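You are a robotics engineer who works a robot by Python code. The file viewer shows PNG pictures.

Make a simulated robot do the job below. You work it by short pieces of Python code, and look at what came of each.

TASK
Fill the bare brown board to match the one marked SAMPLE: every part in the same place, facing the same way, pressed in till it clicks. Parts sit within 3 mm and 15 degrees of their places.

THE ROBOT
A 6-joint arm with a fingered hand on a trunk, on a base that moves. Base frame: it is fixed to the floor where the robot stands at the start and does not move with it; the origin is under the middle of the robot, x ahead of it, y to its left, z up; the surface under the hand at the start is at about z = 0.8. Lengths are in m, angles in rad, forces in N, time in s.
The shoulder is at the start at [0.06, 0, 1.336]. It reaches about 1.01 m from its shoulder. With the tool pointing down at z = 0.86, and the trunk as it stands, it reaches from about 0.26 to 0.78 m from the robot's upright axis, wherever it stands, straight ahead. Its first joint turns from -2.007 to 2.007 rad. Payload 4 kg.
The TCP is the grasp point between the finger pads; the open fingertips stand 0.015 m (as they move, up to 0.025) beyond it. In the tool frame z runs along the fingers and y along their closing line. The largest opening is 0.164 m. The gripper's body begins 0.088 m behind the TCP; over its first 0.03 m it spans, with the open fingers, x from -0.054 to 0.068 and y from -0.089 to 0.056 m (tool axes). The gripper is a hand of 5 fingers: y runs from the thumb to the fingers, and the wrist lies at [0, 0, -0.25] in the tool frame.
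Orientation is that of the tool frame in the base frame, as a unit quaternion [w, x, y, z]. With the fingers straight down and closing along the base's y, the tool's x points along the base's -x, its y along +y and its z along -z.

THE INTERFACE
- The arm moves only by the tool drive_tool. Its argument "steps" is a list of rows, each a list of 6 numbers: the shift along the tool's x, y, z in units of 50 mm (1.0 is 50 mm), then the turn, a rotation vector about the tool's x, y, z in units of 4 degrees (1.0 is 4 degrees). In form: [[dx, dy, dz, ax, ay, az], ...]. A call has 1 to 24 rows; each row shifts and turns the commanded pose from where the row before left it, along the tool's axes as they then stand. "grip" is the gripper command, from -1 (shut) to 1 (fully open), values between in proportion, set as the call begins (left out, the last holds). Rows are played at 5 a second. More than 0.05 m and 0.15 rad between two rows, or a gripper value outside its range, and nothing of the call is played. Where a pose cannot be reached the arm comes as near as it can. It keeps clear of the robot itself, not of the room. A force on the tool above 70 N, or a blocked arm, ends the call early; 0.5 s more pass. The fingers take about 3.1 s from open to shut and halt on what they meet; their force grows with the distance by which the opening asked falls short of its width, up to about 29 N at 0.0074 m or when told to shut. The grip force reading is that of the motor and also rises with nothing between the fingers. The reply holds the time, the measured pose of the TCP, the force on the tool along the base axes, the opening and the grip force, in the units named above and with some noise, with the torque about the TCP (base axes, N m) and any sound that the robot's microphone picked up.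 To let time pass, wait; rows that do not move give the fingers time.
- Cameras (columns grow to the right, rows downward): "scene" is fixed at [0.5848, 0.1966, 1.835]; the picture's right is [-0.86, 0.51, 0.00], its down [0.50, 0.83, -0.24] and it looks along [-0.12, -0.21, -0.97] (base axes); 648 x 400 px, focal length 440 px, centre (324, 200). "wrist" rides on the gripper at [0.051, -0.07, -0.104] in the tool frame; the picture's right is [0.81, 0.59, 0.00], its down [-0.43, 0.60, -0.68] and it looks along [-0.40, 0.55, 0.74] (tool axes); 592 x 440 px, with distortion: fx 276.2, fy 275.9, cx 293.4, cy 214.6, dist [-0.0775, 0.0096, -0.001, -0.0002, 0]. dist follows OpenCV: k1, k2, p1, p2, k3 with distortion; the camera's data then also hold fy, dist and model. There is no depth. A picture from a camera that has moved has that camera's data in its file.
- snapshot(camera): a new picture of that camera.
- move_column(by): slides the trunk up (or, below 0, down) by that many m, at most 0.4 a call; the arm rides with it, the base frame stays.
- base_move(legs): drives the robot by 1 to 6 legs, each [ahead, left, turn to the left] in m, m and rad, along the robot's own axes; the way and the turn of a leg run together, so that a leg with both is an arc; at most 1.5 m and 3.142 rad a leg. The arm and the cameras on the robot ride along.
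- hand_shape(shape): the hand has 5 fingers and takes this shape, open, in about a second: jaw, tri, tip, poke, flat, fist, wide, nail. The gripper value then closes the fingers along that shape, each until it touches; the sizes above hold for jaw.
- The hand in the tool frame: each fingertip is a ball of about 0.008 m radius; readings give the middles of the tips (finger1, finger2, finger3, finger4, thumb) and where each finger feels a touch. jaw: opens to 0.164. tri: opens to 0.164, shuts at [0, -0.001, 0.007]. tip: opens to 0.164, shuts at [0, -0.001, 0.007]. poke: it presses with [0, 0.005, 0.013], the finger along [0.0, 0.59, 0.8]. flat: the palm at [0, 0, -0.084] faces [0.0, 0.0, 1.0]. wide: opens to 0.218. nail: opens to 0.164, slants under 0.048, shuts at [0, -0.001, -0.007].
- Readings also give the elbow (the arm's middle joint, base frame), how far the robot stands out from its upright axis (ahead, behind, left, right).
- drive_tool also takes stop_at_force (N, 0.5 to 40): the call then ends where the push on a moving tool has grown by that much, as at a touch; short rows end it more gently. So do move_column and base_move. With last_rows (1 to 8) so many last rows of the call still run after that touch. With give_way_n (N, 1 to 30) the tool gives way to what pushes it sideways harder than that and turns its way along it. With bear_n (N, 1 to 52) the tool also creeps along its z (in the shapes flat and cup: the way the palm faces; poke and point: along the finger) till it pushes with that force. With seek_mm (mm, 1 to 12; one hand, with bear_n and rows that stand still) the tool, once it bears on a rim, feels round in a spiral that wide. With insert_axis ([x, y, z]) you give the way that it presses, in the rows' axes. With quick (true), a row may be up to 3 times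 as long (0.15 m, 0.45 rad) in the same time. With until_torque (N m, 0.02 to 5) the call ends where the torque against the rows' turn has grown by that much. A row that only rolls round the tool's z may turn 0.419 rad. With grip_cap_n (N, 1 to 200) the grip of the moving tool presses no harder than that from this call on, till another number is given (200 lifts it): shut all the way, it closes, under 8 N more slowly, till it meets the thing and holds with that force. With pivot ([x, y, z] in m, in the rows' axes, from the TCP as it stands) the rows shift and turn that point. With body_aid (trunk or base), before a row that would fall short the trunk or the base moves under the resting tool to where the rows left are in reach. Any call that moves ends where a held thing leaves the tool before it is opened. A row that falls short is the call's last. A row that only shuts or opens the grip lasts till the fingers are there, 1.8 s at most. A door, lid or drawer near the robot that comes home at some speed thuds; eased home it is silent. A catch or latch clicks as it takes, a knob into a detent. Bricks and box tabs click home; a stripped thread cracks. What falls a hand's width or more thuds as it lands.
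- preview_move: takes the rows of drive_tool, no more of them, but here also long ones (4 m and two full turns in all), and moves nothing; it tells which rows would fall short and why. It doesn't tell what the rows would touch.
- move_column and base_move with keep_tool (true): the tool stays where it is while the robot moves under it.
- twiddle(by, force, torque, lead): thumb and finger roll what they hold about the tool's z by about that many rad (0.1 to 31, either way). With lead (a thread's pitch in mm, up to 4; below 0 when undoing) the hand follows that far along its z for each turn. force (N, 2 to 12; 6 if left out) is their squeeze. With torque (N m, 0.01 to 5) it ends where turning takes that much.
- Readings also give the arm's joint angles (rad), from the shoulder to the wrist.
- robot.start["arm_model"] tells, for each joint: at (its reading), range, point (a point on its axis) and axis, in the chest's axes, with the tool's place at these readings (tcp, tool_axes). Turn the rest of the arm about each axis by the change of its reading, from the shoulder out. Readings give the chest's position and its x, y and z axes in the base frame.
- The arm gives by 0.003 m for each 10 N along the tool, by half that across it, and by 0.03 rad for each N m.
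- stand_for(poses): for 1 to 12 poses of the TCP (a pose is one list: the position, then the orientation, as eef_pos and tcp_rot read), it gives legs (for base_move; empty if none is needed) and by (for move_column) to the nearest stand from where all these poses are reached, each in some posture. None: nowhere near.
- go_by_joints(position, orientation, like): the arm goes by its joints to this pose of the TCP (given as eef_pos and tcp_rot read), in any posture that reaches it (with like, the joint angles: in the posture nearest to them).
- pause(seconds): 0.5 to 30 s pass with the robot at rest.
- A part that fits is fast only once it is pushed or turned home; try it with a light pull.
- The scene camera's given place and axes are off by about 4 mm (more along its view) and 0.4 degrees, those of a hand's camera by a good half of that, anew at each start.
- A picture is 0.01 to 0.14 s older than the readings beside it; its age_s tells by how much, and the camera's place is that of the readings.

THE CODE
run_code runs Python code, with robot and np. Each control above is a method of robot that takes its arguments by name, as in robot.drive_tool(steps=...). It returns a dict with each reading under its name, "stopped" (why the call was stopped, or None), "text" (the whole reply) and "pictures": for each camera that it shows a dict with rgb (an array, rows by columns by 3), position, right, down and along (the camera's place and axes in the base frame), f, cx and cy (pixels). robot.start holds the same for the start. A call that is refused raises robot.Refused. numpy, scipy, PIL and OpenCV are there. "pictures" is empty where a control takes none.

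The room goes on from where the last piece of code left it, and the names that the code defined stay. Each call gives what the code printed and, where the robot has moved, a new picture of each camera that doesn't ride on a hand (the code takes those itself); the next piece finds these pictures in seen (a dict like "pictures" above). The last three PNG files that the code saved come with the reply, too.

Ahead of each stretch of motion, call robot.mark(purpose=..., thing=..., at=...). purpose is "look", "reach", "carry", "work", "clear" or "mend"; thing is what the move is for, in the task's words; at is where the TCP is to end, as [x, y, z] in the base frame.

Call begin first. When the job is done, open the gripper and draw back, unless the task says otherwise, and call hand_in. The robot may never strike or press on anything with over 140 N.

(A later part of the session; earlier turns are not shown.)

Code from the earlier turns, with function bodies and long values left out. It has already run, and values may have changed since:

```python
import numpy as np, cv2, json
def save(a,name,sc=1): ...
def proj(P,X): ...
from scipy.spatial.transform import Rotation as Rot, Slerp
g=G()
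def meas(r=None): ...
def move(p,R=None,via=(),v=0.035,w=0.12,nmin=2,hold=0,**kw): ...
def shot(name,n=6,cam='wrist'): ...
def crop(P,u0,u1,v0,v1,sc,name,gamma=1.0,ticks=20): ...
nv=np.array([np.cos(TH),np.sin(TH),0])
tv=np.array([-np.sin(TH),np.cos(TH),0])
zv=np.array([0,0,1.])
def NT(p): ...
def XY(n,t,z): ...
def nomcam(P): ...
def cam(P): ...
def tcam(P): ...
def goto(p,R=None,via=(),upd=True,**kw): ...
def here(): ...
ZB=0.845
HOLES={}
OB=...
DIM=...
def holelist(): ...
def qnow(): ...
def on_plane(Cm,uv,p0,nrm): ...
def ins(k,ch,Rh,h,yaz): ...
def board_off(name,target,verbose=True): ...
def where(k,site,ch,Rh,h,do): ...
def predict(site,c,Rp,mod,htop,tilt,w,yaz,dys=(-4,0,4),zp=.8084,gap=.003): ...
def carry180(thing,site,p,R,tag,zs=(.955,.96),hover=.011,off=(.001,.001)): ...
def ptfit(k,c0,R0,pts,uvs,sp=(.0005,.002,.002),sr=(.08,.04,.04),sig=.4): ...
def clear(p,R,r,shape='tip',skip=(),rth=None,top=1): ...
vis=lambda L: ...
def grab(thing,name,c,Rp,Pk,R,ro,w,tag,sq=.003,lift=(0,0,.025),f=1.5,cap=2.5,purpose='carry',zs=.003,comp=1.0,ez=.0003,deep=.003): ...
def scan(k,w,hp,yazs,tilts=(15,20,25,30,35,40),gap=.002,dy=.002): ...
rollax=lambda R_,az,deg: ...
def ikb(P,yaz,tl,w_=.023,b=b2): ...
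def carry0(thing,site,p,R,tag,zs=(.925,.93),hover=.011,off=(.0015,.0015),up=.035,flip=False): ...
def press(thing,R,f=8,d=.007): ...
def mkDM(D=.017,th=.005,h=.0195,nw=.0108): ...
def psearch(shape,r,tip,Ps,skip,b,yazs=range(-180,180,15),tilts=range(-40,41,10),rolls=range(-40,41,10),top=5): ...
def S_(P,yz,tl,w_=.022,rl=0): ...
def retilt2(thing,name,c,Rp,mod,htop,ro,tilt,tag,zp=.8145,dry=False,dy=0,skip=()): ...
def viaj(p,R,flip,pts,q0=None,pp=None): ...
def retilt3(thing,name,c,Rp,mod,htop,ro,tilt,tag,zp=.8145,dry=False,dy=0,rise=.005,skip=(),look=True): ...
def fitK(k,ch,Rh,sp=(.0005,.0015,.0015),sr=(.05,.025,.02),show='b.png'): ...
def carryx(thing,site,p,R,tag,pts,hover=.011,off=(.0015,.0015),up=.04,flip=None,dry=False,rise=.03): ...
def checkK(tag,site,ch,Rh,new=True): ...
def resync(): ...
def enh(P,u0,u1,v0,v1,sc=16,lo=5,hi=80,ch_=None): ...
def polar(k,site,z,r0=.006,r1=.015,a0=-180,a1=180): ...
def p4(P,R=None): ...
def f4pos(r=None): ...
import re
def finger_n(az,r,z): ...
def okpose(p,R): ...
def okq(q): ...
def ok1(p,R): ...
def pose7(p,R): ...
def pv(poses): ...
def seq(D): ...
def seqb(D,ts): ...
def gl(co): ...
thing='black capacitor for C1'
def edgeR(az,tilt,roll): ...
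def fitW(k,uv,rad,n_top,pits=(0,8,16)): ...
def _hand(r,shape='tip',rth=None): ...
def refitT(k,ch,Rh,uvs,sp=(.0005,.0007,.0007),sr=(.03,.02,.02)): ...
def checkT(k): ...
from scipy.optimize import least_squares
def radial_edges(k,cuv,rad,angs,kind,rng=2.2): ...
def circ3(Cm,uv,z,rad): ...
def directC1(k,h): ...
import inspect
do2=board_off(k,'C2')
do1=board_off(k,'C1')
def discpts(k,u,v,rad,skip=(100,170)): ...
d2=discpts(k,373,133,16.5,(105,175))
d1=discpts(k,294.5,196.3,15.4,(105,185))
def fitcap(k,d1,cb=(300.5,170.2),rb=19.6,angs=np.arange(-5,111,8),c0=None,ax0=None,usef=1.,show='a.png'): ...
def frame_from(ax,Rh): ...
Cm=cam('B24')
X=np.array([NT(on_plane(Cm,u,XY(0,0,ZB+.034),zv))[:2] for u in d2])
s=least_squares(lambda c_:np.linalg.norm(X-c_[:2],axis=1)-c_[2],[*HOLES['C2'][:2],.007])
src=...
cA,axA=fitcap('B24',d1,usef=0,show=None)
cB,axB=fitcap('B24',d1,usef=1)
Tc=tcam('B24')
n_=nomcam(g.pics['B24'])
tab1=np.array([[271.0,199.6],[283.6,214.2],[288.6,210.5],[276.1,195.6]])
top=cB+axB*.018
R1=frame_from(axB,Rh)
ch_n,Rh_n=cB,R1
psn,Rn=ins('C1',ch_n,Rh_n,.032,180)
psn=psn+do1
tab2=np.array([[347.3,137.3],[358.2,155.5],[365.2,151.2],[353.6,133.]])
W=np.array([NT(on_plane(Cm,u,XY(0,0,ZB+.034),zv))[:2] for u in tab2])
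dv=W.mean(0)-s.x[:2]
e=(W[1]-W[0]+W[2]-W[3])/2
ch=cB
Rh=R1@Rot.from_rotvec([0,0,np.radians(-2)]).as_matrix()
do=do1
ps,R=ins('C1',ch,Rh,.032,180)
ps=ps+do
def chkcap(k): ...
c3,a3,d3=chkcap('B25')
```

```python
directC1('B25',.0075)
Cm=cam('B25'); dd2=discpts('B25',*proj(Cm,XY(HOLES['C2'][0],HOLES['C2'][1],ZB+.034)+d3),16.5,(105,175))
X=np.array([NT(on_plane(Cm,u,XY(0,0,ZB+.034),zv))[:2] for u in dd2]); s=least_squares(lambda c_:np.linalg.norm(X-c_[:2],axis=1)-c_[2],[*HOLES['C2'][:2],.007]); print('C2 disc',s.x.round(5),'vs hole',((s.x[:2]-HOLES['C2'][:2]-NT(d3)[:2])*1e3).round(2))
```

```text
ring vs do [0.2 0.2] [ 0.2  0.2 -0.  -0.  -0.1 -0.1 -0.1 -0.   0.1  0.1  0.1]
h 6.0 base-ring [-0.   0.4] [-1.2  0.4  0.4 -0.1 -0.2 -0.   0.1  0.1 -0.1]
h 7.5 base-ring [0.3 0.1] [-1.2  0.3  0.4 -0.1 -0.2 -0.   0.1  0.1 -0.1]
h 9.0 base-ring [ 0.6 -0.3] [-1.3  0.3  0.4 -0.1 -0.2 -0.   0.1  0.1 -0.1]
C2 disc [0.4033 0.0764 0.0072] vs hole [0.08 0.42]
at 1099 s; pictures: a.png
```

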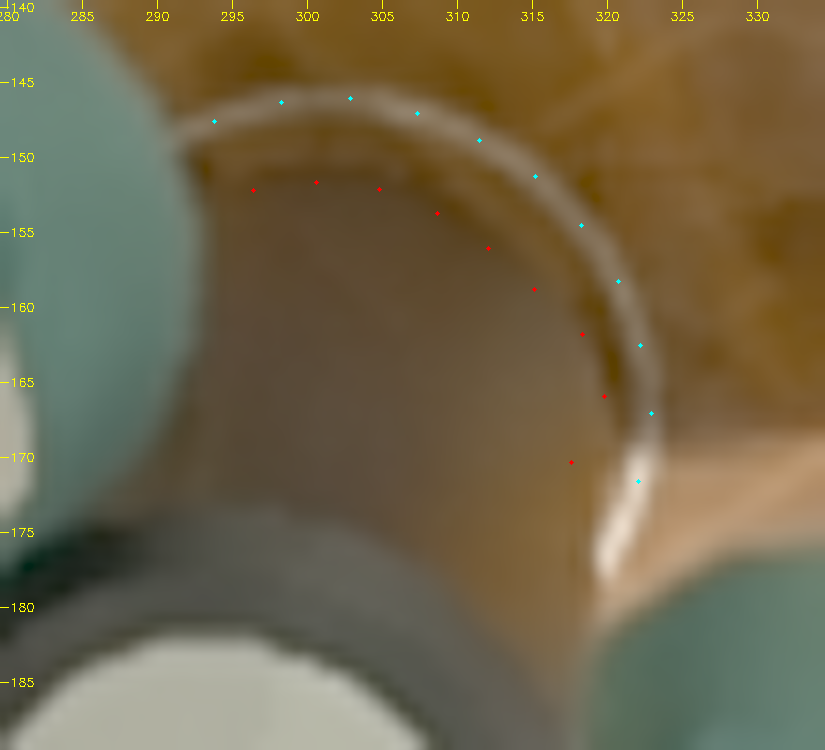

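```python
robot.mark(purpose='carry',thing=thing,at=list(ps))
r=move(g.p+XY(-.0002,0,-.0021),R,v=.0015,stop_at_force=2.,hold=1)
c3,a3,d3=chkcap('B26'); print(NT(meas()[0]-ps)*1e3); directC1('B26',.0055)
```

```text
t 1099.6 ntz [0.4031 0.1192 0.8767] err [ 0.9 -0.2 -1. ] deg [ 0.1 -0.3 -0.2] F [0.8, -0.4, 0.5] w 0.0183 gf 3.0 stop 
    touch: [-, [0.0059, 0.0097, 0.0078], [-0.0054, 0.0075, 0.0075], -, [0.0004, -0.0106, 0.0056]]
board offset mm [2.4 1. ] [('L6', 1, [2.4, 1.0])]
c [ 1.71  0.69 10.56] ax [ 0.068 -0.24  -0.968] sd [0.17 0.3  0.35] [0.2 0.5] tipdist [15.6 18.4 16.9] along [0.5 0.4 7. ]
[ 0.3  0.2  0.3 -0.2 -0.   0.9 -2.2 -2.9  2.2  2.4 -2.9 -2.1  1.8  1.4 -3.3  3.5 -0.2]
base [1.  0.3 5.4] pins [1.1 0.4 1.4] lean n,t [-0.7 -1.3] yaw -0.1
[-0.0491 -0.655   4.7137]
ring vs do [-0.1  0.5] [ 0.1  0.1 -0.  -0.  -0.1 -0.1 -0.1 -0.   0.   0.1  0.1]
h 4.0 base-ring [-0.   0.5] [-0.1  0.1  0.3 -0.1 -0.2  0.   0.2 -0.1  0. ]
h 5.5 base-ring [0.3 0.2] [-0.2  0.1  0.3 -0.1 -0.2  0.1  0.2 -0.1 -0. ]
h 7.0 base-ring [ 0.6 -0.1] [-0.2  0.1  0.3 -0.1 -0.2  0.1  0.2 -0.1 -0. ]
at 1100 s; pictures: scene, a.png
```

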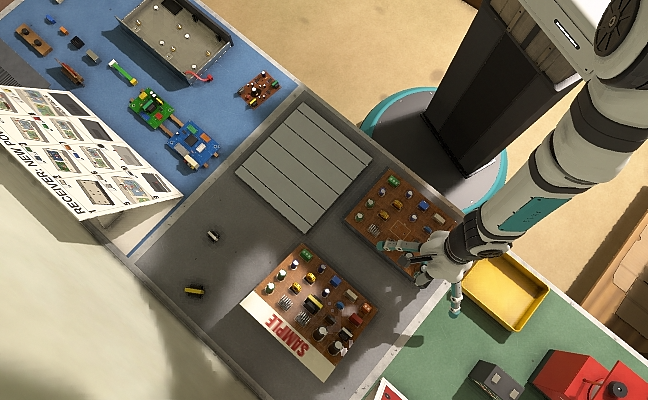

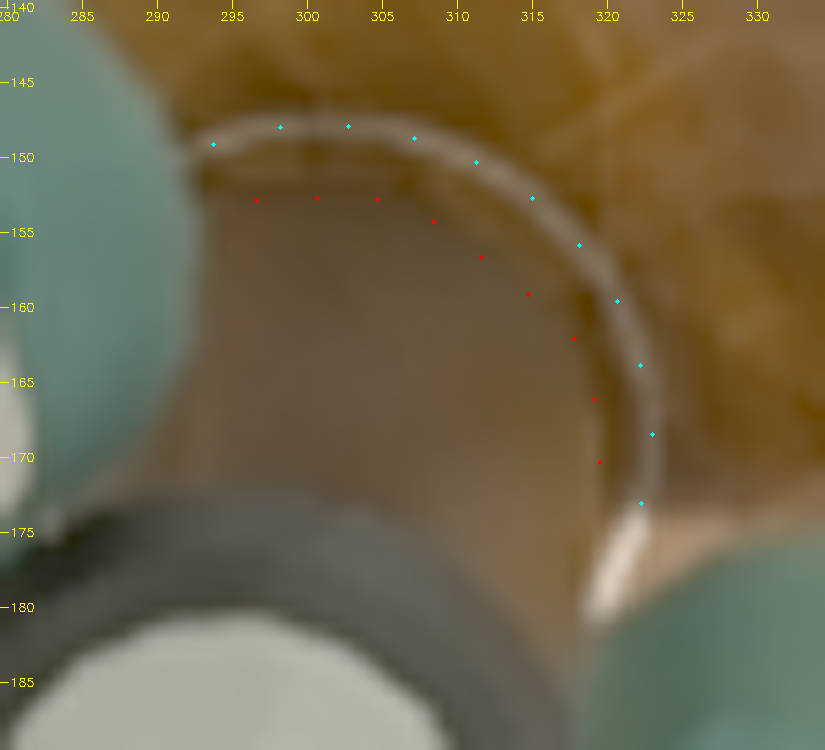

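```python
r=robot.pause(seconds=.6); g.last=r; print(NT(np.array(r['wrist_force'])),r['text'][-700:])
P=shot('B27',16); directC1('B27',.004)
```

```text
[0.2481 0.4455 0.3   ] 3]
mean force: [0.3, 0.07, -0.04]
moment: [-0.02, -0.01, 0.02]
width: 0.0183
grasp_force: 2.9
shape: tip
fingertips: [[0.1012, -0.033, -0.0026], [0.0103, 0.0134, 0.0075], [-0.0099, 0.0142, 0.006], [-0.1015, -0.0326, -0.0013], [0.0001, -0.0173, 0.0077]]
touch: [-, [0.0051, 0.0101, 0.008], [-0.006, 0.0087, 0.0083], -, [0.0003, -0.0112, 0.0043]]
joint angles: [-0.785, 1.196, 0.0, 1.777, -1.794, 0.164, -0.85]
elbow: [0.2078, 0.1516, 1.51]
trunk travel left (down, up): [-0.946, 0.044]
robot x, y, heading: [-0.0965, -0.088, -0.002]
stands out: [0.518, 0.332, 0.444, 0.308]
chest position: [-0.0948, -0.0857, 1.4188]
chest axes: [[1.0, -0.0015, -0.0013], [0.0015, 1.0, -0.0024], [0.0013, 0.0024, 1.0]]
ring vs do [0.  0.3] [ 0.1  0.   0.   0.  -0.  -0.1 -0.1 -0.   0.   0.1  0.1]
h 2.5 base-ring [-0.2  1. ] [-0.1  0.1  0.2  0.  -0.3 -0.   0.1 -0.1  0.1]
h 4.0 base-ring [0.1 0.7] [-0.1  0.1  0.2  0.1 -0.3 -0.   0.1 -0.1  0.1]
h 5.5 base-ring [0.4 0.3] [-0.2  0.1  0.2  0.1 -0.2 -0.   0.1 -0.1  0. ]
at 1100 s; pictures: scene, a.png
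```

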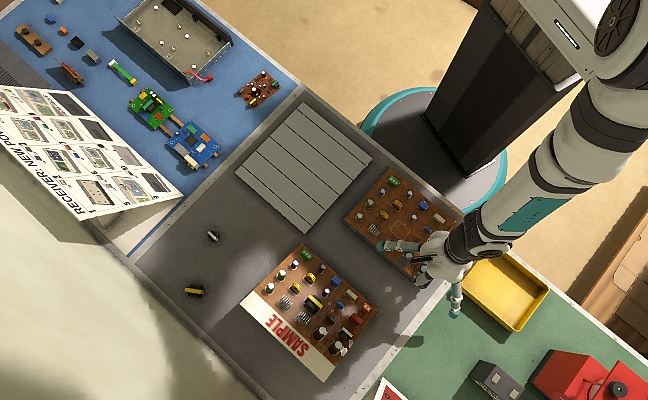

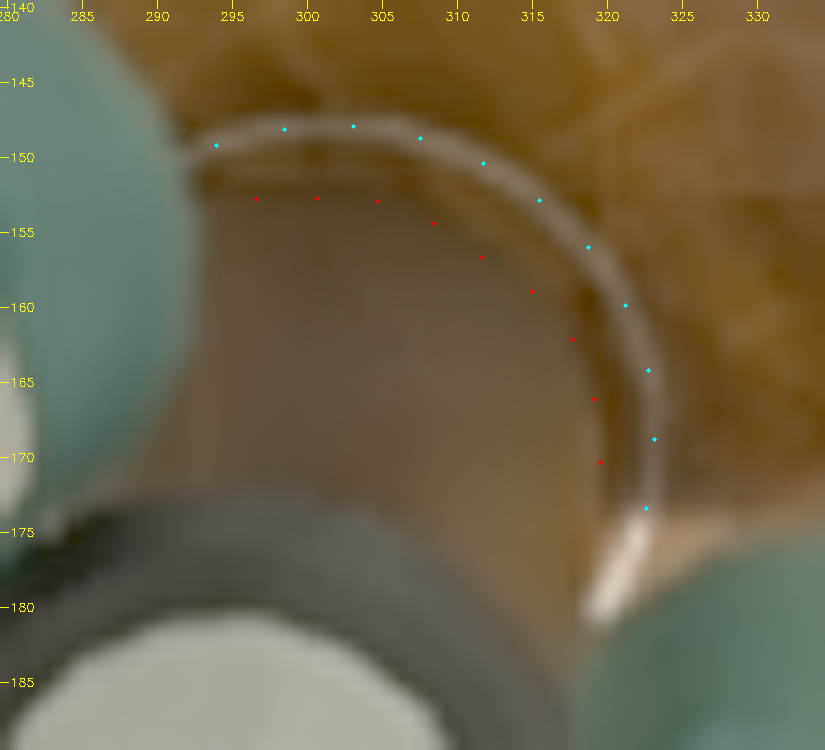

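```python
r=move(g.p+XY(0,-.0009,.0002),R,v=.001,hold=2)
print(re.search(r'mean force.*',r['text']).group(0) if 'mean force' in r['text'] else '')
c3,a3,d3=chkcap('B28'); directC1('B28',.004)
```

```text
t 1101.3 ntz [0.4029 0.1191 0.8757] err [ 0.4  0.5 -2.2] deg [ 0.1 -0.3 -0.1] F [0.4, -0.5, 0.1] w 0.0183 gf 3.2 stop 
    mean force: [0.13, 0.05, 0.13]
    touch: [-, [0.0059, 0.0106, 0.0082], [-0.006, 0.0075, 0.0081], -, [0.0003, -0.0116, 0.0049]]
mean force: [0.13, 0.05, 0.13]
board offset mm [2.85 2.09] [('L6', 1, [2.8, 1.9]), ('T8', 1, [3.0, 2.7])]
c [ 2.4   0.95 10.45] ax [ 0.032 -0.257 -0.966] sd [0.16 0.31 0.37] [0.2 0.5] tipdist [15.  18.6 17.1] along [-0.1  0.5  7.3]
[-0.2 -0.6 -0.3 -0.2 -0.   0.3  0.6  1.1  1.5  2.   2.4 -5.1 -4.6 -4.2 -4.7  4.2  0.5]
base [-0.3 -2.   4.5] pins [-0.4 -2.1  0.5] lean n,t [0.5 0.6] yaw -0.2
ring vs do [-0.3  0.2] [ 0.2  0.1  0.  -0.1 -0.1 -0.1 -0.1  0.   0.1  0.   0.1]
h 2.5 base-ring [-0.6  0. ] [-0.   0.2  0.1 -0.4 -0.2  0.   0.1  0.   0.1]
h 4.0 base-ring [-0.3 -0.3] [-0.   0.2  0.1 -0.4 -0.2  0.1  0.1  0.   0. ]
h 5.5 base-ring [ 0.  -0.6] [-0.1  0.2  0.1 -0.3 -0.2  0.1  0.1 -0.   0. ]
at 1101 s; pictures: scene, a.png
```

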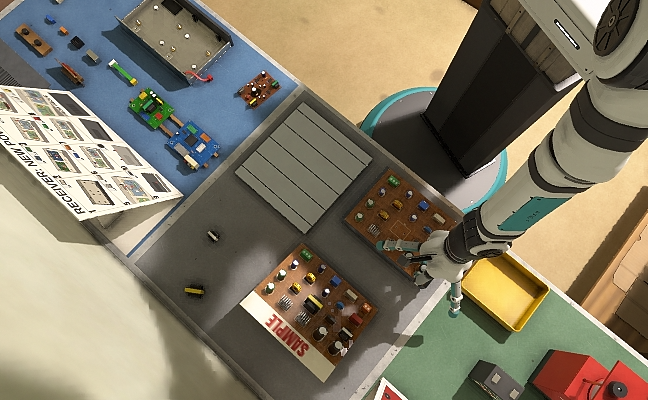

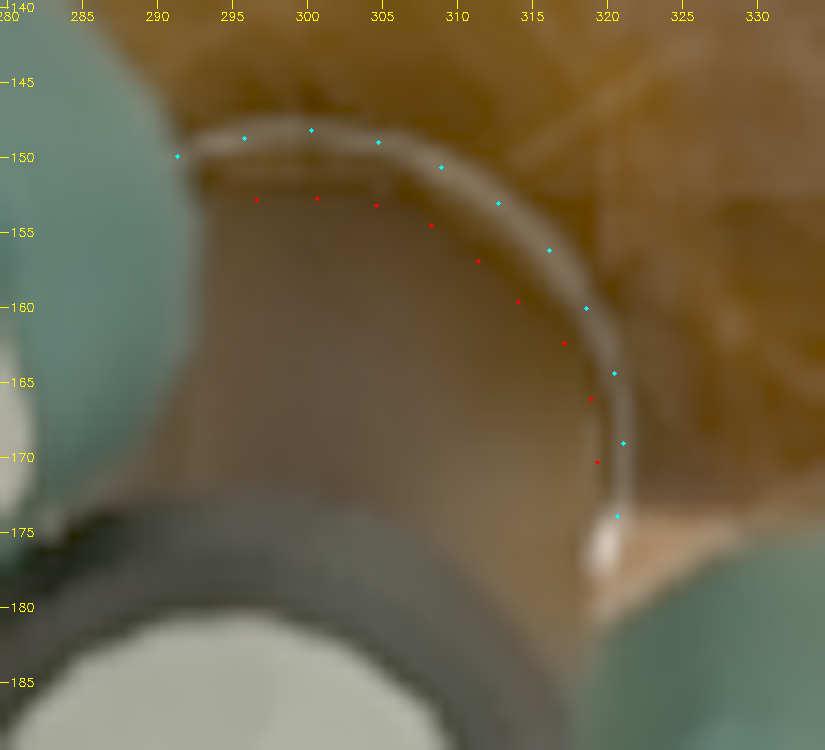

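```python
print([ (k_,s_,(NT(X_)[:2]*1e3).round(1).tolist()) for k_,s_,X_ in holelist() if k_ in('C1','C2')])
rows=[]
for k_,P_ in g.pics.items():
    if 'r' in P_ and 'dist' in P_ and P_['r'].get('time',0)>700:
        rows.append((round(P_['r']['time'],1),k_,NT(np.array(P_['r']['eef_pos'])).round(4).tolist(),np.round(P_['r']['wrist_force'],1).tolist()))
print(g.last.keys())
for x in sorted(rows): 
    if x[1][0] in 'BkK': print(x)
```

```text
[('C2', -1, [401.5, 69.4]), ('C2', 1, [401.5, 78.9]), ('C1', -1, [401.8, 111.0]), ('C1', 1, [401.8, 121.0])]
dict_keys(['stopped', 'text', 't', 'eef_pos', 'tcp_rot', 'wrist_force', 'mean force', 'moment', 'width', 'grasp_force', 'shape', 'fingertips', 'touch', 'joint angles', 'elbow', "joints allow a turn about the tool's z of", 'trunk travel left (down, up)', 'robot x, y, heading', 'stands out', 'chest position', 'chest axes', 'pictures'])
at 1101 s; pictures: none, as the robot has not moved
```

```python
rows=[]
for k_,P_ in g.pics.items():
    if 'r' in P_ and 'dist' in P_ and P_['r'].get('t',0)>600:
        rows.append((round(P_['r']['t'],1),k_,NT(np.array(P_['r']['eef_pos'])).round(4).tolist(),np.round(P_['r']['wrist_force'],1).tolist(),P_['r']['shape']))
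for x in sorted(rows): 
    if x[1][0] in 'BkK': print(x)
```

```text
(870.4, 'K6', [0.6616, -0.1885, 0.9159], [0.6, -0.3, 0.0], 'tip')
(871.8, 'K7', [0.6599, -0.1914, 0.8459], [0.9, 0.2, 0.5], 'tip')
(877.0, 'K8a', [0.6617, -0.1965, 0.8259], [-0.2, 0.3, 0.3], 'tip')
(879.3, 'K8b', [0.6611, -0.2025, 0.8641], [0.3, -0.1, 0.1], 'tip')
(887.4, 'K9', [0.1936, -0.2959, 0.8278], [0.6, 0.1, -1.4], 'tip')
(891.5, 'K10', [0.1887, -0.2974, 0.7886], [0.2, -0.1, -0.7], 'tip')
(895.2, 'K11a', [0.1958, -0.2967, 0.7957], [0.1, -0.8, 3.8], 'tip')
(896.7, 'K11b', [0.1945, -0.2975, 0.8181], [-0.2, -0.6, 0.6], 'tip')
(904.6, 'K12', [0.4124, 0.0808, 0.8923], [0.7, -1.0, 1.7], 'tip')
(906.9, 'K13', [0.4142, 0.0774, 0.8983], [0.2, 0.6, -0.6], 'tip')
(908.8, 'K14', [0.413, 0.0785, 0.8941], [0.0, -0.2, 0.5], 'tip')
(910.3, 'K15', [0.413, 0.0789, 0.894], [1.3, -0.6, 3.8], 'tip')
(910.3, 'k2z', [0.413, 0.0789, 0.894], [1.3, -0.6, 3.8], 'tip')
(912.0, 'k2y', [0.4153, 0.078, 0.8947], [0.5, -0.2, 1.3], 'tip')
(912.8, 'k2w', [0.4153, 0.078, 0.8946], [0.8, 0.2, 0.7], 'tip')
(912.8, 'k2x', [0.4153, 0.078, 0.8946], [0.8, 0.2, 0.7], 'tip')
(914.4, 'k2v', [0.4154, 0.0789, 0.8922], [0.7, -0.3, 2.3], 'tip')
(916.4, 'k2u', [0.4161, 0.0796, 0.892], [1.2, 0.5, 3.1], 'tip')
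(918.8, 'k2t', [0.4208, 0.0801, 0.8951], [-0.6, 0.5, 0.7], 'tip')
(921.4, 'k2s', [0.42, 0.0846, 0.929], [0.6, -0.1, 0.2], 'tip')
(1052.7, 'B10', [0.5785, -0.169, 0.867], [0.7, 0.2, 0.2], 'tip')
(1059.3, 'B11a', [0.5751, -0.1704, 0.8305], [0.0, -0.2, -0.7], 'tip')
(1061.1, 'B11b', [0.5736, -0.1756, 0.8669], [0.6, 0.7, 0.1], 'tip')
(1069.6, 'B12', [0.2004, -0.3359, 0.8334], [0.9, -0.5, 0.4], 'tip')
(1073.8, 'B13', [0.1912, -0.3323, 0.7917], [-0.8, -0.2, -0.3], 'tip')
(1077.9, 'B14a', [0.1969, -0.3347, 0.7948], [0.1, 1.2, 0.7], 'tip')
(1079.0, 'B14b', [0.194, -0.3341, 0.8161], [1.1, -0.2, 0.4], 'tip')
(1080.5, 'B15', [0.194, -0.3338, 0.8159], [0.1, 0.6, -0.6], 'tip')
(1080.5, 'B16', [0.194, -0.3338, 0.8159], [0.1, 0.6, -0.6], 'tip')
(1081.9, 'B17', [0.1939, -0.3339, 0.8162], [-0.7, 0.4, 1.1], 'tip')
(1083.2, 'B18', [0.2061, -0.3326, 0.8183], [0.0, -0.8, -0.4], 'tip')
(1087.0, 'B19', [0.337, -0.2433, 0.8882], [-0.6, -0.2, -0.2], 'tip')
(1092.3, 'B20', [0.4015, 0.1202, 0.8852], [0.8, 0.1, -0.4], 'tip')
(1094.0, 'B21', [0.4025, 0.1212, 0.8796], [-0.3, 0.1, -0.4], 'tip')
(1095.9, 'B22', [0.4016, 0.1215, 0.8768], [0.2, 0.0, -0.1], 'tip')
(1097.2, 'B23', [0.4026, 0.1212, 0.8799], [0.6, 0.1, -0.6], 'tip')
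(1097.2, 'B24', [0.4026, 0.1212, 0.8799], [0.6, 0.1, -0.6], 'tip')
(1098.6, 'B25', [0.4026, 0.1197, 0.8798], [0.2, 0.1, -0.5], 'tip')
(1099.6, 'B26', [0.4031, 0.1192, 0.8767], [0.8, -0.4, 0.5], 'tip')
(1100.2, 'B27', [0.403, 0.1191, 0.8767], [0.1, 0.5, 0.3], 'tip')
(1101.3, 'B28', [0.4029, 0.1191, 0.8757], [0.4, -0.5, 0.1], 'tip')
at 1101 s; pictures: none, as the robot has not moved
```

```python
ims=[crop(g.pics[k_],220,380,120,280,4,None,.6,20) for k_ in('K6','K7','B10')]
ims2=[crop(g.pics[k_],220,380,120,280,4,None,.6,20) for k_ in('K8b','B11b','B12')]
save(np.vstack([np.hstack(ims),np.hstack(ims2)]),'a.png')
```

```text
at 1101 s; pictures: a.png
```

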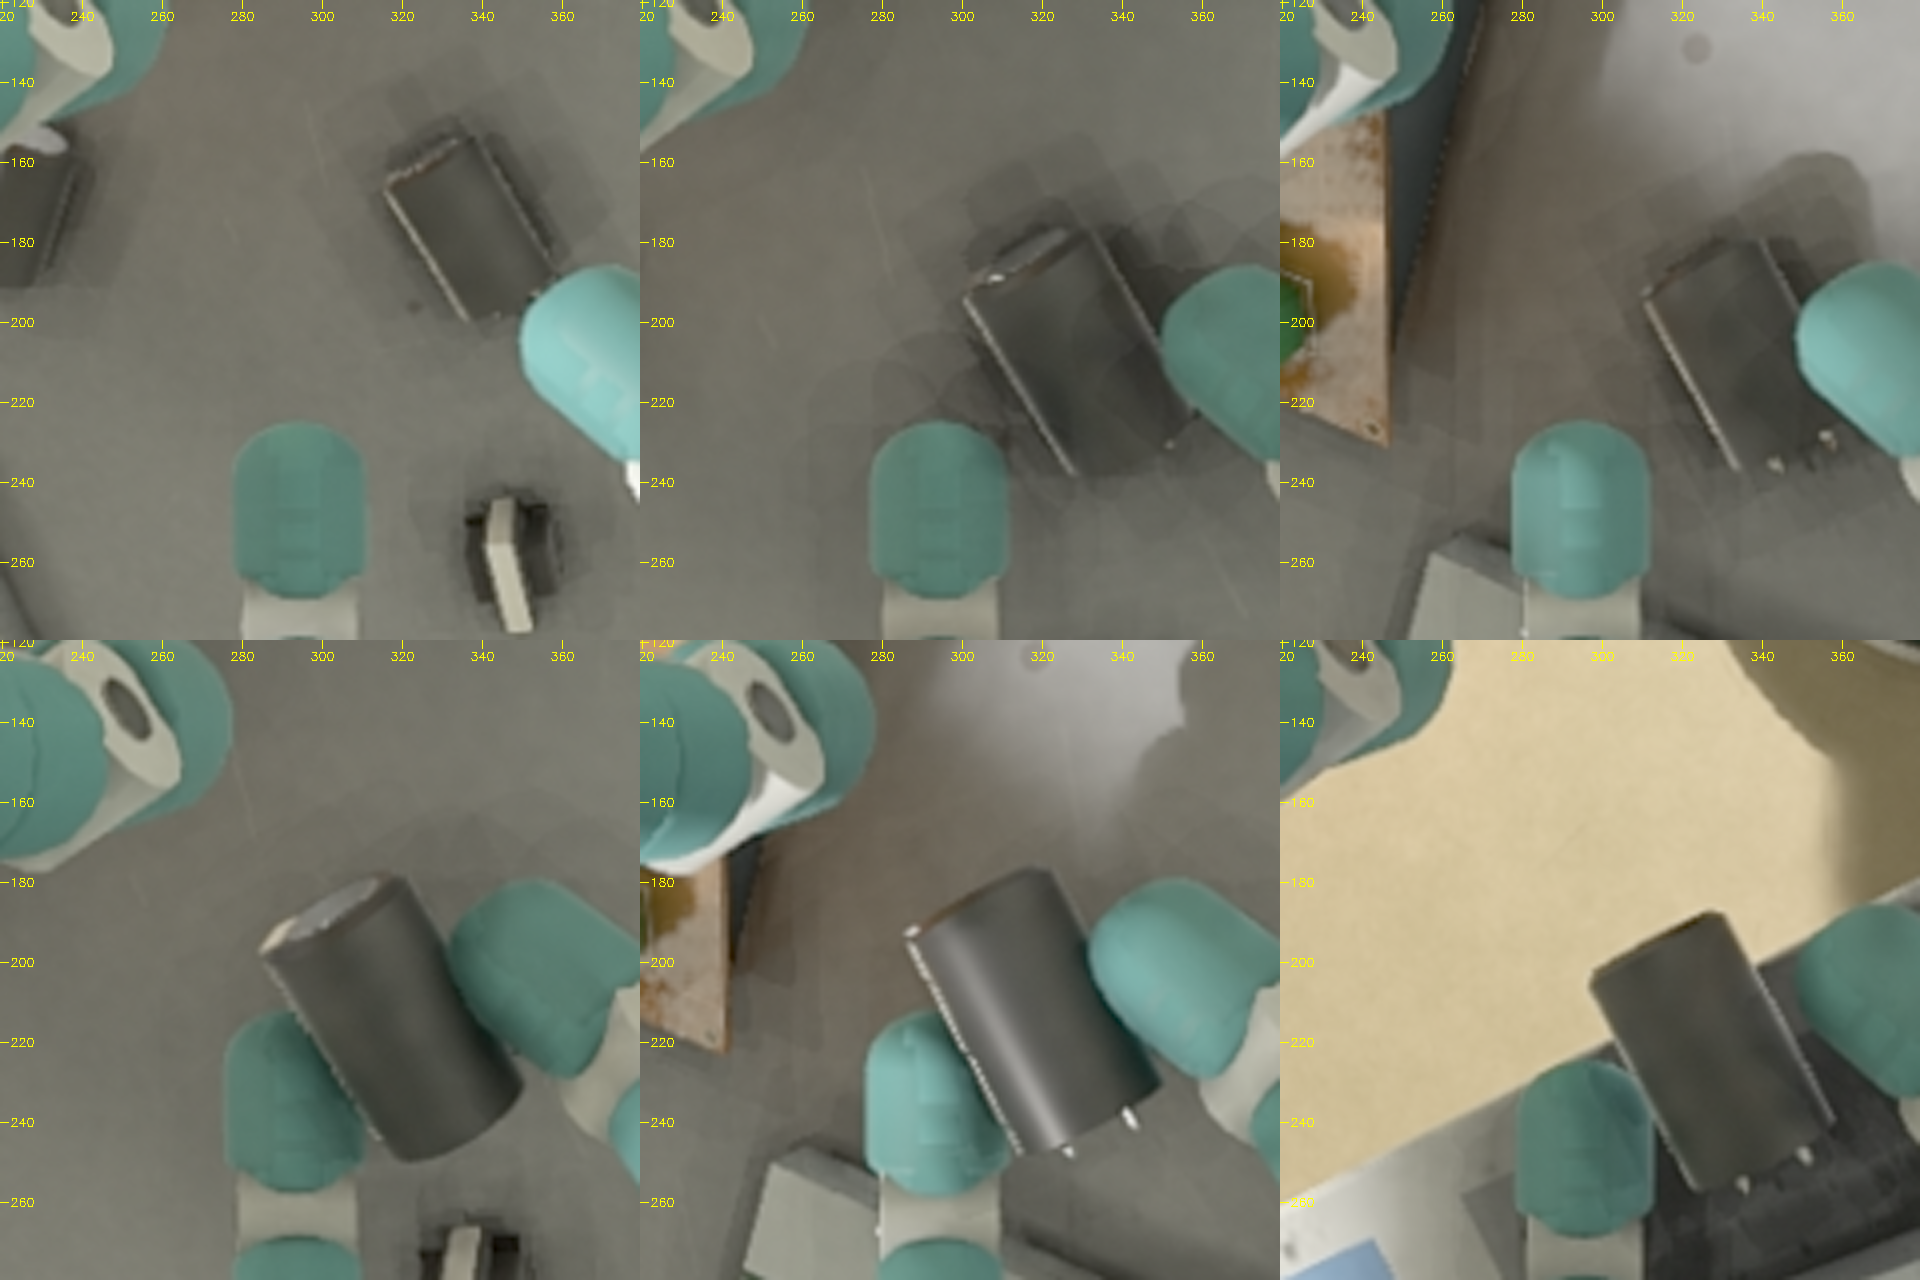

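```python
P=g.pics['B28']; crop(P,0,592,0,440,2,'a.png',.7,40);
```

```text
at 1101 s; pictures: a.png
```

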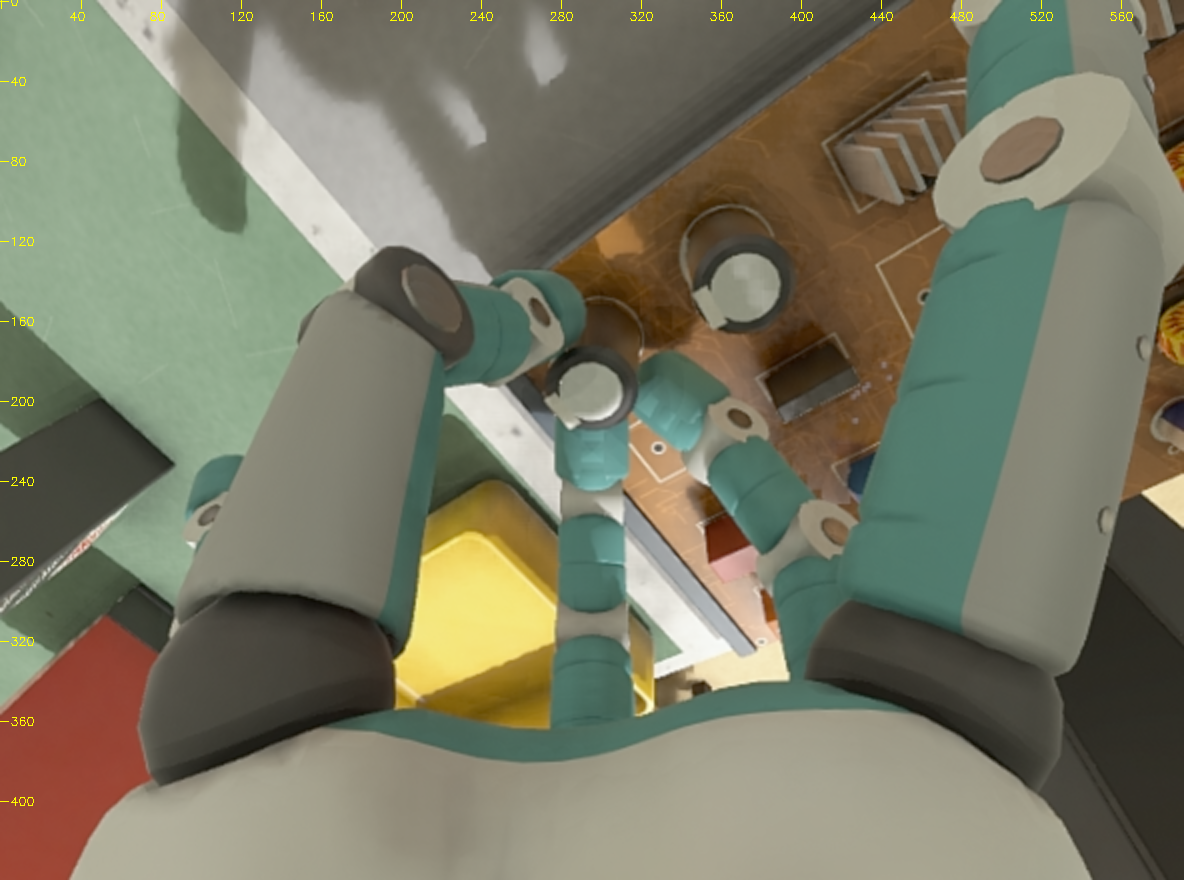

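```python
def relpose(k0,k1,F):
    C0_=cam(k0); C1_=cam(k1); G=lambda k:(lambda a:np.clip((a-cv2.GaussianBlur(a,(0,0),4))/(cv2.GaussianBlur(a,(0,0),4)+20)*250+128,0,255).astype(np.uint8))(g.pics[k]['avg'].astype(np.float32).mean(-1))
    uv0=np.array([f[:2] for f in F],np.float32); X=np.array([on_plane(C0_,f[:2],XY(0,0,f[2]),zv) for f in F]); gs=proj(C1_,X).astype(np.float32)
    uv1,st,err=cv2.calcOpticalFlowPyrLK(G(k0),G(k1),uv0.reshape(-1,1,2),gs.reshape(-1,1,2).copy(),winSize=(11,11),maxLevel=0,flags=cv2.OPTFLOW_USE_INITIAL_FLOW,criteria=(3,60,.001)); uv1=uv1.reshape(-1,2)
    pt=nomcam(g.pics[k1])['pt']
    def res(x): return np.r_[((proj(C1_,pt+(X-pt-x[:3])@Rot.from_rotvec(x[3:]).as_matrix())-uv1)/.15).ravel(),x[3:]/.004]
    s=least_squares(res,np.zeros(6),loss='cauchy',x_scale=[1e-3]*3+[.005]*3); sd=np.sqrt(np.diag(np.linalg.inv(s.jac.T@s.jac)))
    print(k1,'TCP vs',k0,(NT(pt+s.x[:3]-nomcam(g.pics[k0])['pt'])*1e3).round(2),'sd',(sd[:3]*1e3).round(2),'res',np.median(np.abs(s.fun[:-3]*.15)).round(2)); return pt+s.x[:3]
F=[(412,72,ZB),(438,133,ZB),(464,37,ZB),(417,167,ZB),(378,190,ZB),(416,234,ZB),(329,241,ZB),(328,223,ZB),(348,263,ZB),(429,105,ZB),(158,114,.8),(74,16,.8),(381,321,ZB),(358,165,ZB+.034),(349,147,ZB+.034)]
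for k_ in('B24','B25','B26','B27'): relpose('B28',k_,F)
```

```text
B24 TCP vs B28 [-0.53  2.34  2.88] sd [0.05 0.05 0.07] res 0.06
B25 TCP vs B28 [0.12 0.99 2.46] sd [0.05 0.07 0.07] res 0.04
B26 TCP vs B28 [0.34 1.01 0.  ] sd [0.04 0.05 0.07] res 0.03
B27 TCP vs B28 [0.5  1.2  0.02] sd [0.04 0.05 0.07] res 0.04
at 1101 s; pictures: none, as the robot has not moved
```

```python
def rect(k,c,z,hw=.016,res=.00004):
    C_=cam(k); m=int(hw/res); yy,xx=np.mgrid[-m:m,-m:m]*res
    X=XY(c[0],c[1],z)-yy[...,None]*nv-xx[...,None]*tv
    uv=proj(C_,X).astype(np.float32); a=cv2.remap(g.pics[k]['avg'].astype(np.float32),uv[...,0],uv[...,1],cv2.INTER_CUBIC)
    a=(255*(np.clip(a,0,255)/255)**.65).astype(np.uint8); cv2.line(a,(m,0),(m,2*m),(255,255,0),1); cv2.line(a,(0,m),(2*m,m),(255,255,0),1); return a
d_=NT(board_off('B28','C1'))[:2]
save(np.hstack([rect('B28',np.array(HOLES['C1'][:2])+d_,ZB+.039),rect('B28',np.array(HOLES['C2'][:2])+d_,ZB+.034)]),'a.png')
d_=NT(board_off('D5','C1'))[:2]
a=rect('D5',np.array(HOLES['C1'][:2])+d_,ZB); d_=NT(board_off('K12','C1'))[:2]
save(np.hstack([a,rect('K12',np.array(HOLES['C1'][:2])+d_,ZB)]),'b.png')
```

```text
board offset mm [2.85 2.09] [('L6', 1, [2.8, 1.9]), ('T8', 1, [3.0, 2.7])]
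board offset mm [1.47 3.88] [('C1', 1, [1.5, 3.9]), ('C1', -1, [1.4, 4.0]), ('L6', -1, [1.6, 3.8]), ('L6', 1, [1.6, 3.4]), ('T8', 1, [1.5, 3.5]), ('T8', -1, [1.3, 3.2])]
board offset mm [1.7 1.8] [('C1', 1, [1.7, 1.8])]
at 1101 s; pictures: a.png, b.png
```

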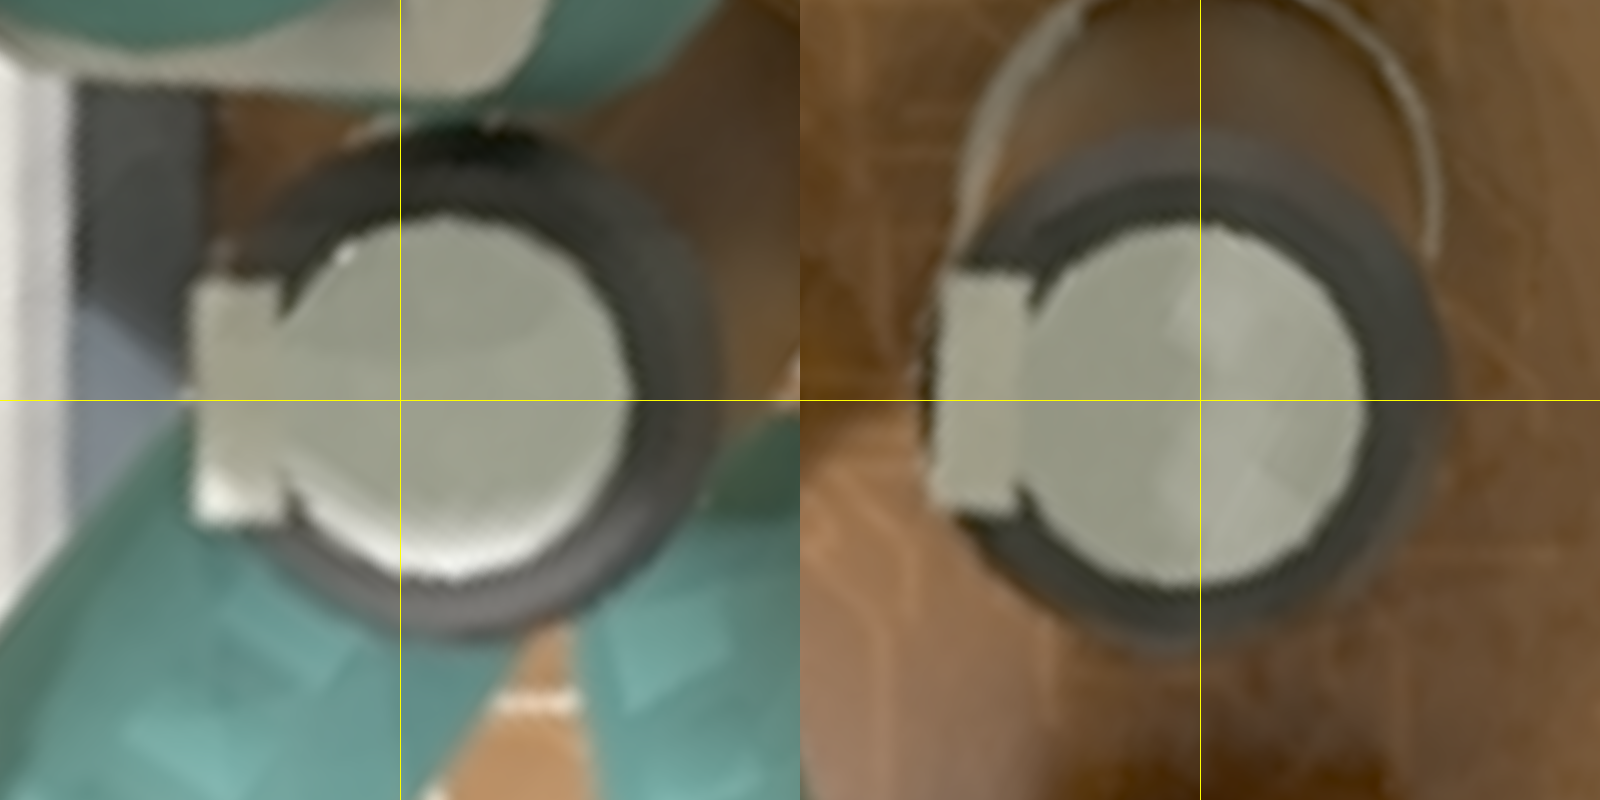

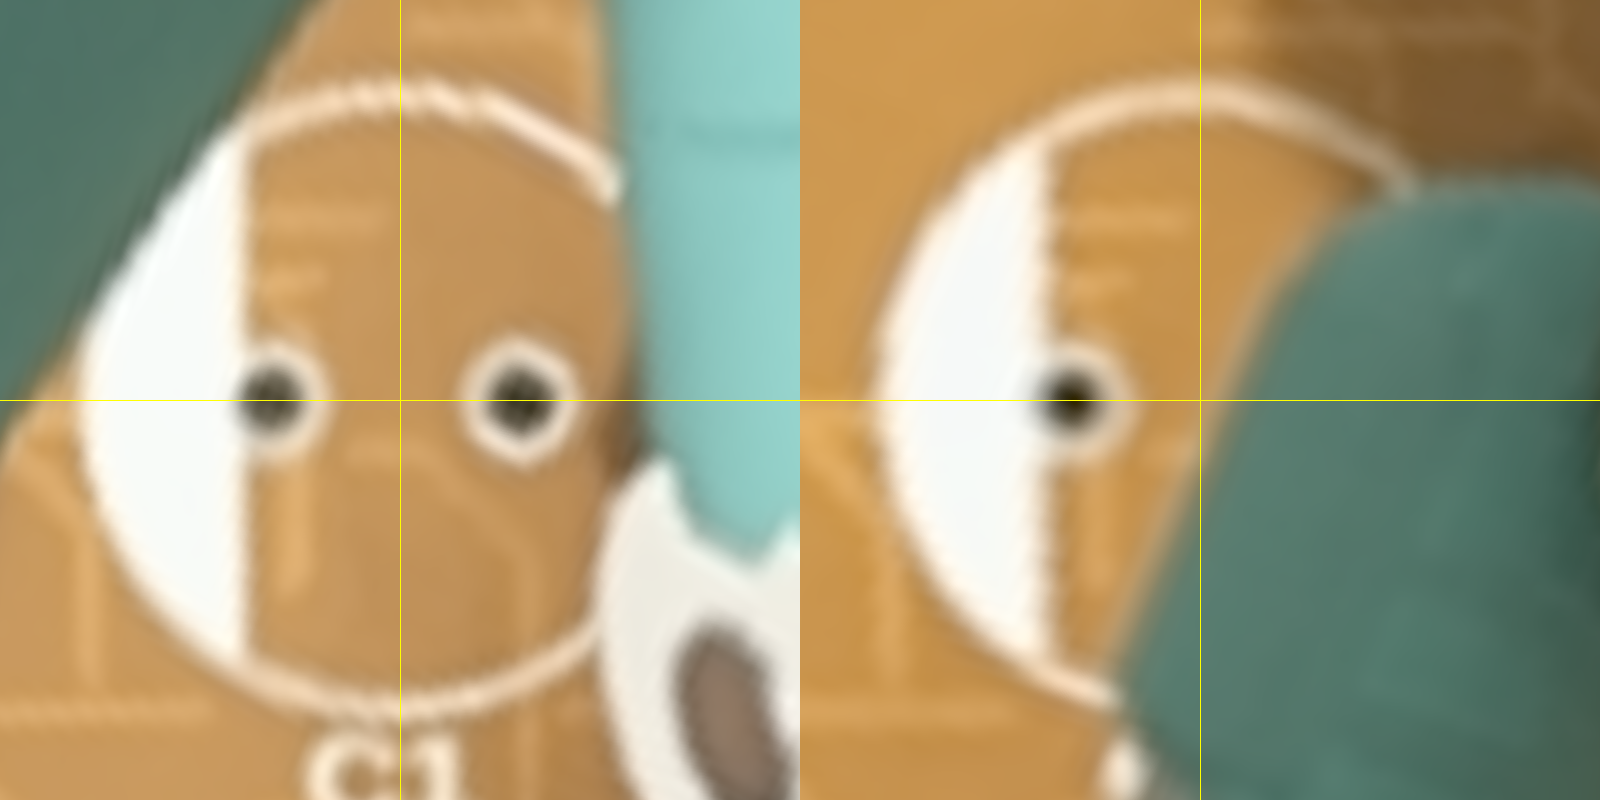

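```python
P=shot('B29',24); k='B29'; C_=cam(k); d3=board_off(k,'C1'); H=XY(HOLES['C1'][0],HOLES['C1'][1],ZB)+d3
cu=proj(C_,H); rp=np.linalg.norm(proj(C_,H+tv*.012)-cu); ur=radial_edges(k,cu,rp,np.arange(-15,106,10),'ridge'); cr,e1=circ3(C_,ur,ZB,.0121); print(cr,e1)
A=P['avg'].astype(float); ims=[]
for hh in(0.,.0047):
    ang=np.radians(np.arange(-150,30,.25)); rr=np.arange(.008,.0145,.00002)
    X=XY(cr[0],cr[1],ZB+hh)+rr[:,None,None]*(np.cos(ang)[None,:,None]*nv+np.sin(ang)[None,:,None]*tv)
    uv=proj(C_,X).astype(np.float32); a=cv2.remap(A.astype(np.float32),uv[...,0],uv[...,1],cv2.INTER_CUBIC)
    l=np.percentile(a,3,axis=(0,1)); h=np.percentile(a,65,axis=(0,1)); a=(np.clip((a-l)/(h-l),0,1)**.8*255).astype(np.uint8).copy()
    for r_ in(9,10,10.85,12.1,13): y=int((r_-8)/.02); cv2.line(a,(0,y),(12,y),(255,255,0),1); cv2.putText(a,str(r_),(14,y+4),0,.4,(255,255,0),1)
    for x in range(0,720,12): a[int(2.85/.02),x]=(0,255,0)
    for a_ in range(-150,30,30): cv2.putText(a,str(a_),(int((a_+150)*4),12),0,.4,(255,255,0),1)
    ims.append(a)
save(cv2.resize(np.vstack(ims),None,fx=1.6,fy=1.6),'a.png')
```

```text
board offset mm [2.85 2.09] [('L6', 1, [2.8, 1.9]), ('T8', 1, [3.0, 2.7])]
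[0.4043 0.1184] [ 0.1  0.   0.1  0.  -0.1 -0.1 -0.1 -0.   0.   0.  -0.   0.2  0. ]
at 1101 s; pictures: a.png
```

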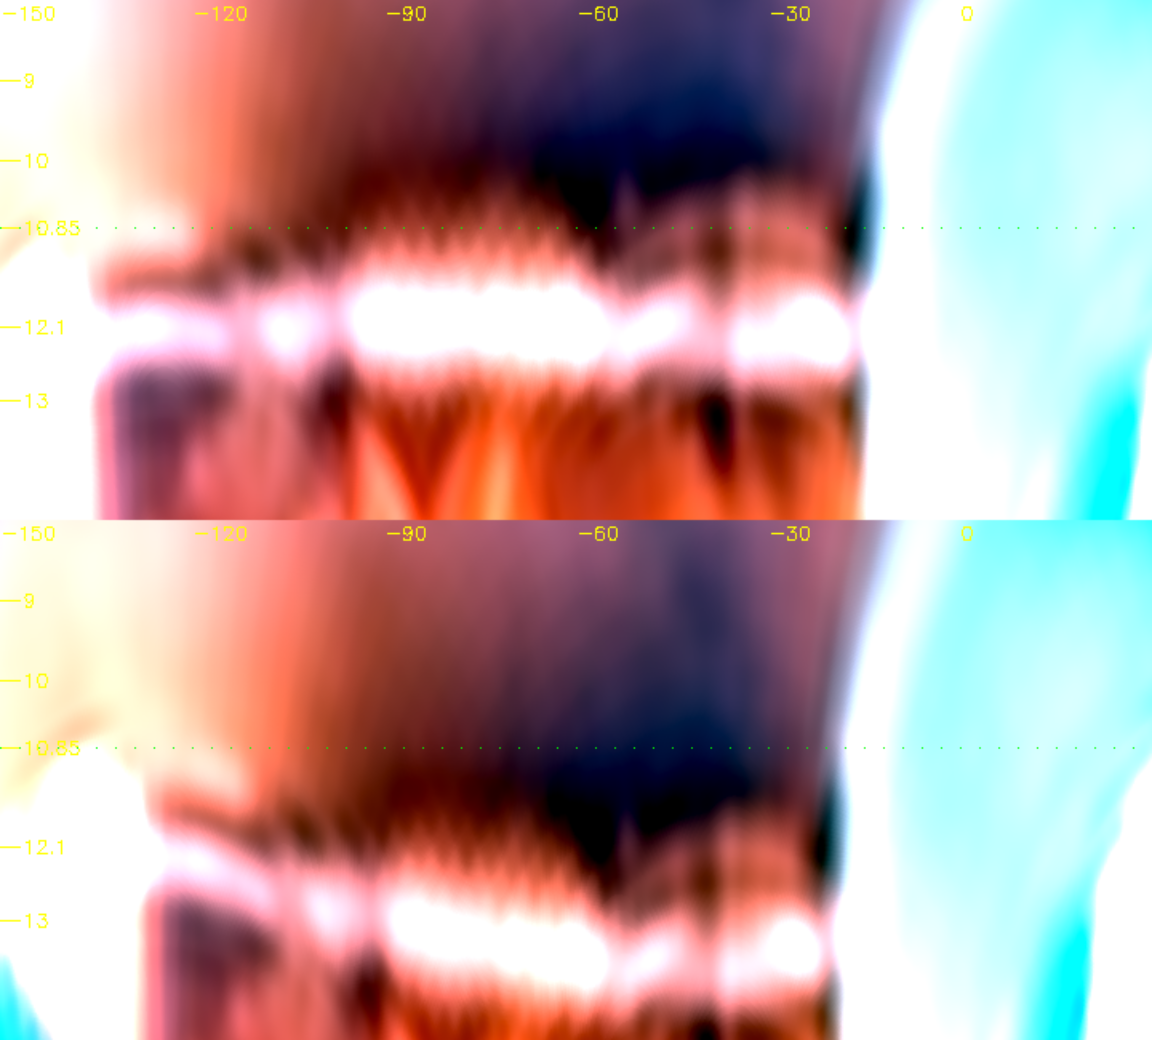

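```python
H1=XY(HOLES['C1'][0],HOLES['C1'][1],ZB); H2=XY(HOLES['C2'][0],HOLES['C2'][1],ZB); L_=[]
for k_,P_ in g.pics.items():
    if 'r' in P_ and 'dist' in P_ and 'avg' in P_ and P_['r'].get('t',0)<900:
        try: C_=cam(k_)
        except Exception: continue
        u1,u2=proj(C_,H1),proj(C_,H2); d=H2-C_['position']
        if d@C_['along']>0 and all(30<u[0]<560 and 20<u[1]<330 for u in(u1,u2)): L_.append((round(np.linalg.norm(d),3),k_,u1.round().tolist(),u2.round().tolist()))
print(sorted(L_)[:25])
```

```text
[(np.float64(0.154), 'P5', [62.0, 212.0], [42.0, 260.0]), (np.float64(0.166), 'B9', [538.0, 260.0], [450.0, 289.0]), (np.float64(0.176), 'P6', [94.0, 128.0], [70.0, 182.0]), (np.float64(0.18), 'B8', [525.0, 263.0], [444.0, 287.0]), (np.float64(0.186), 'F2', [140.0, 170.0], [114.0, 224.0]), (np.float64(0.187), 'T3', [159.0, 308.0], [222.0, 302.0]), (np.float64(0.189), 'T2', [65.0, 307.0], [130.0, 297.0]), (np.float64(0.19), 'F1', [164.0, 178.0], [137.0, 229.0]), (np.float64(0.19), 'Q10', [230.0, 256.0], [274.0, 232.0]), (np.float64(0.191), 'Q9', [230.0, 255.0], [274.0, 232.0]), (np.float64(0.192), 'T1', [71.0, 296.0], [134.0, 286.0]), (np.float64(0.194), 'Q11', [236.0, 259.0], [280.0, 237.0]), (np.float64(0.195), 'Q8', [234.0, 253.0], [277.0, 230.0]), (np.float64(0.199), 'Q7', [233.0, 251.0], [275.0, 228.0]), (np.float64(0.2), 'F3', [173.0, 165.0], [146.0, 213.0]), (np.float64(0.219), 'H19', [191.0, 273.0], [225.0, 257.0]), (np.float64(0.221), 'H20', [198.0, 277.0], [233.0, 261.0]), (np.float64(0.229), 'H18', [197.0, 261.0], [231.0, 245.0]), (np.float64(0.238), 'B30', [71.0, 220.0], [97.0, 194.0]), (np.float64(0.24), 'B31', [82.0, 225.0], [108.0, 201.0]), (np.float64(0.242), 'T4', [344.0, 263.0], [395.0, 262.0]), (np.float64(0.28), 'O3', [477.0, 275.0], [472.0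, 265.0]), (np.float64(0.301), 'T41a', [402.0, 274.0], [363.0, 288.0]), (np.float64(0.305), 'O8', [383.0, 318.0], [374.0, 312.0]), (np.float64(0.307), 'O7', [381.0, 310.0], [372.0, 304.0])]
at 1101 s; pictures: none, as the robot has not moved
```

```python
ims=[rect(k_,(.4035,.097),ZB,hw=.04,res=.0001) for k_ in('B9','F1','T3','T4')]
save(np.vstack([np.hstack(ims[:2]),np.hstack(ims[2:])]),'a.png')
print({k_:v for k_,v in DIM.items() if k_ in('C1','C2')}, [k_ for k_ in OB if k_[0]=='s'])
```

```text
{'C2': (21.7, 21.7, 32), 'C1': (21.7, 21.7, 32)} ['sample', 'stand', 'stand2', 'sJ20', 'sC19', 'sK18', 'sF17', 'sJ16', 'sC15', 'sL14', 'sC13', 'sV12', 'sC11', 'sC10', 'sL9', 'sT8', 'sD7', 'sL6', 'sC5', 'sQ4', 'sQ3', 'sC2', 'sC1']
at 1101 s; pictures: a.png
```

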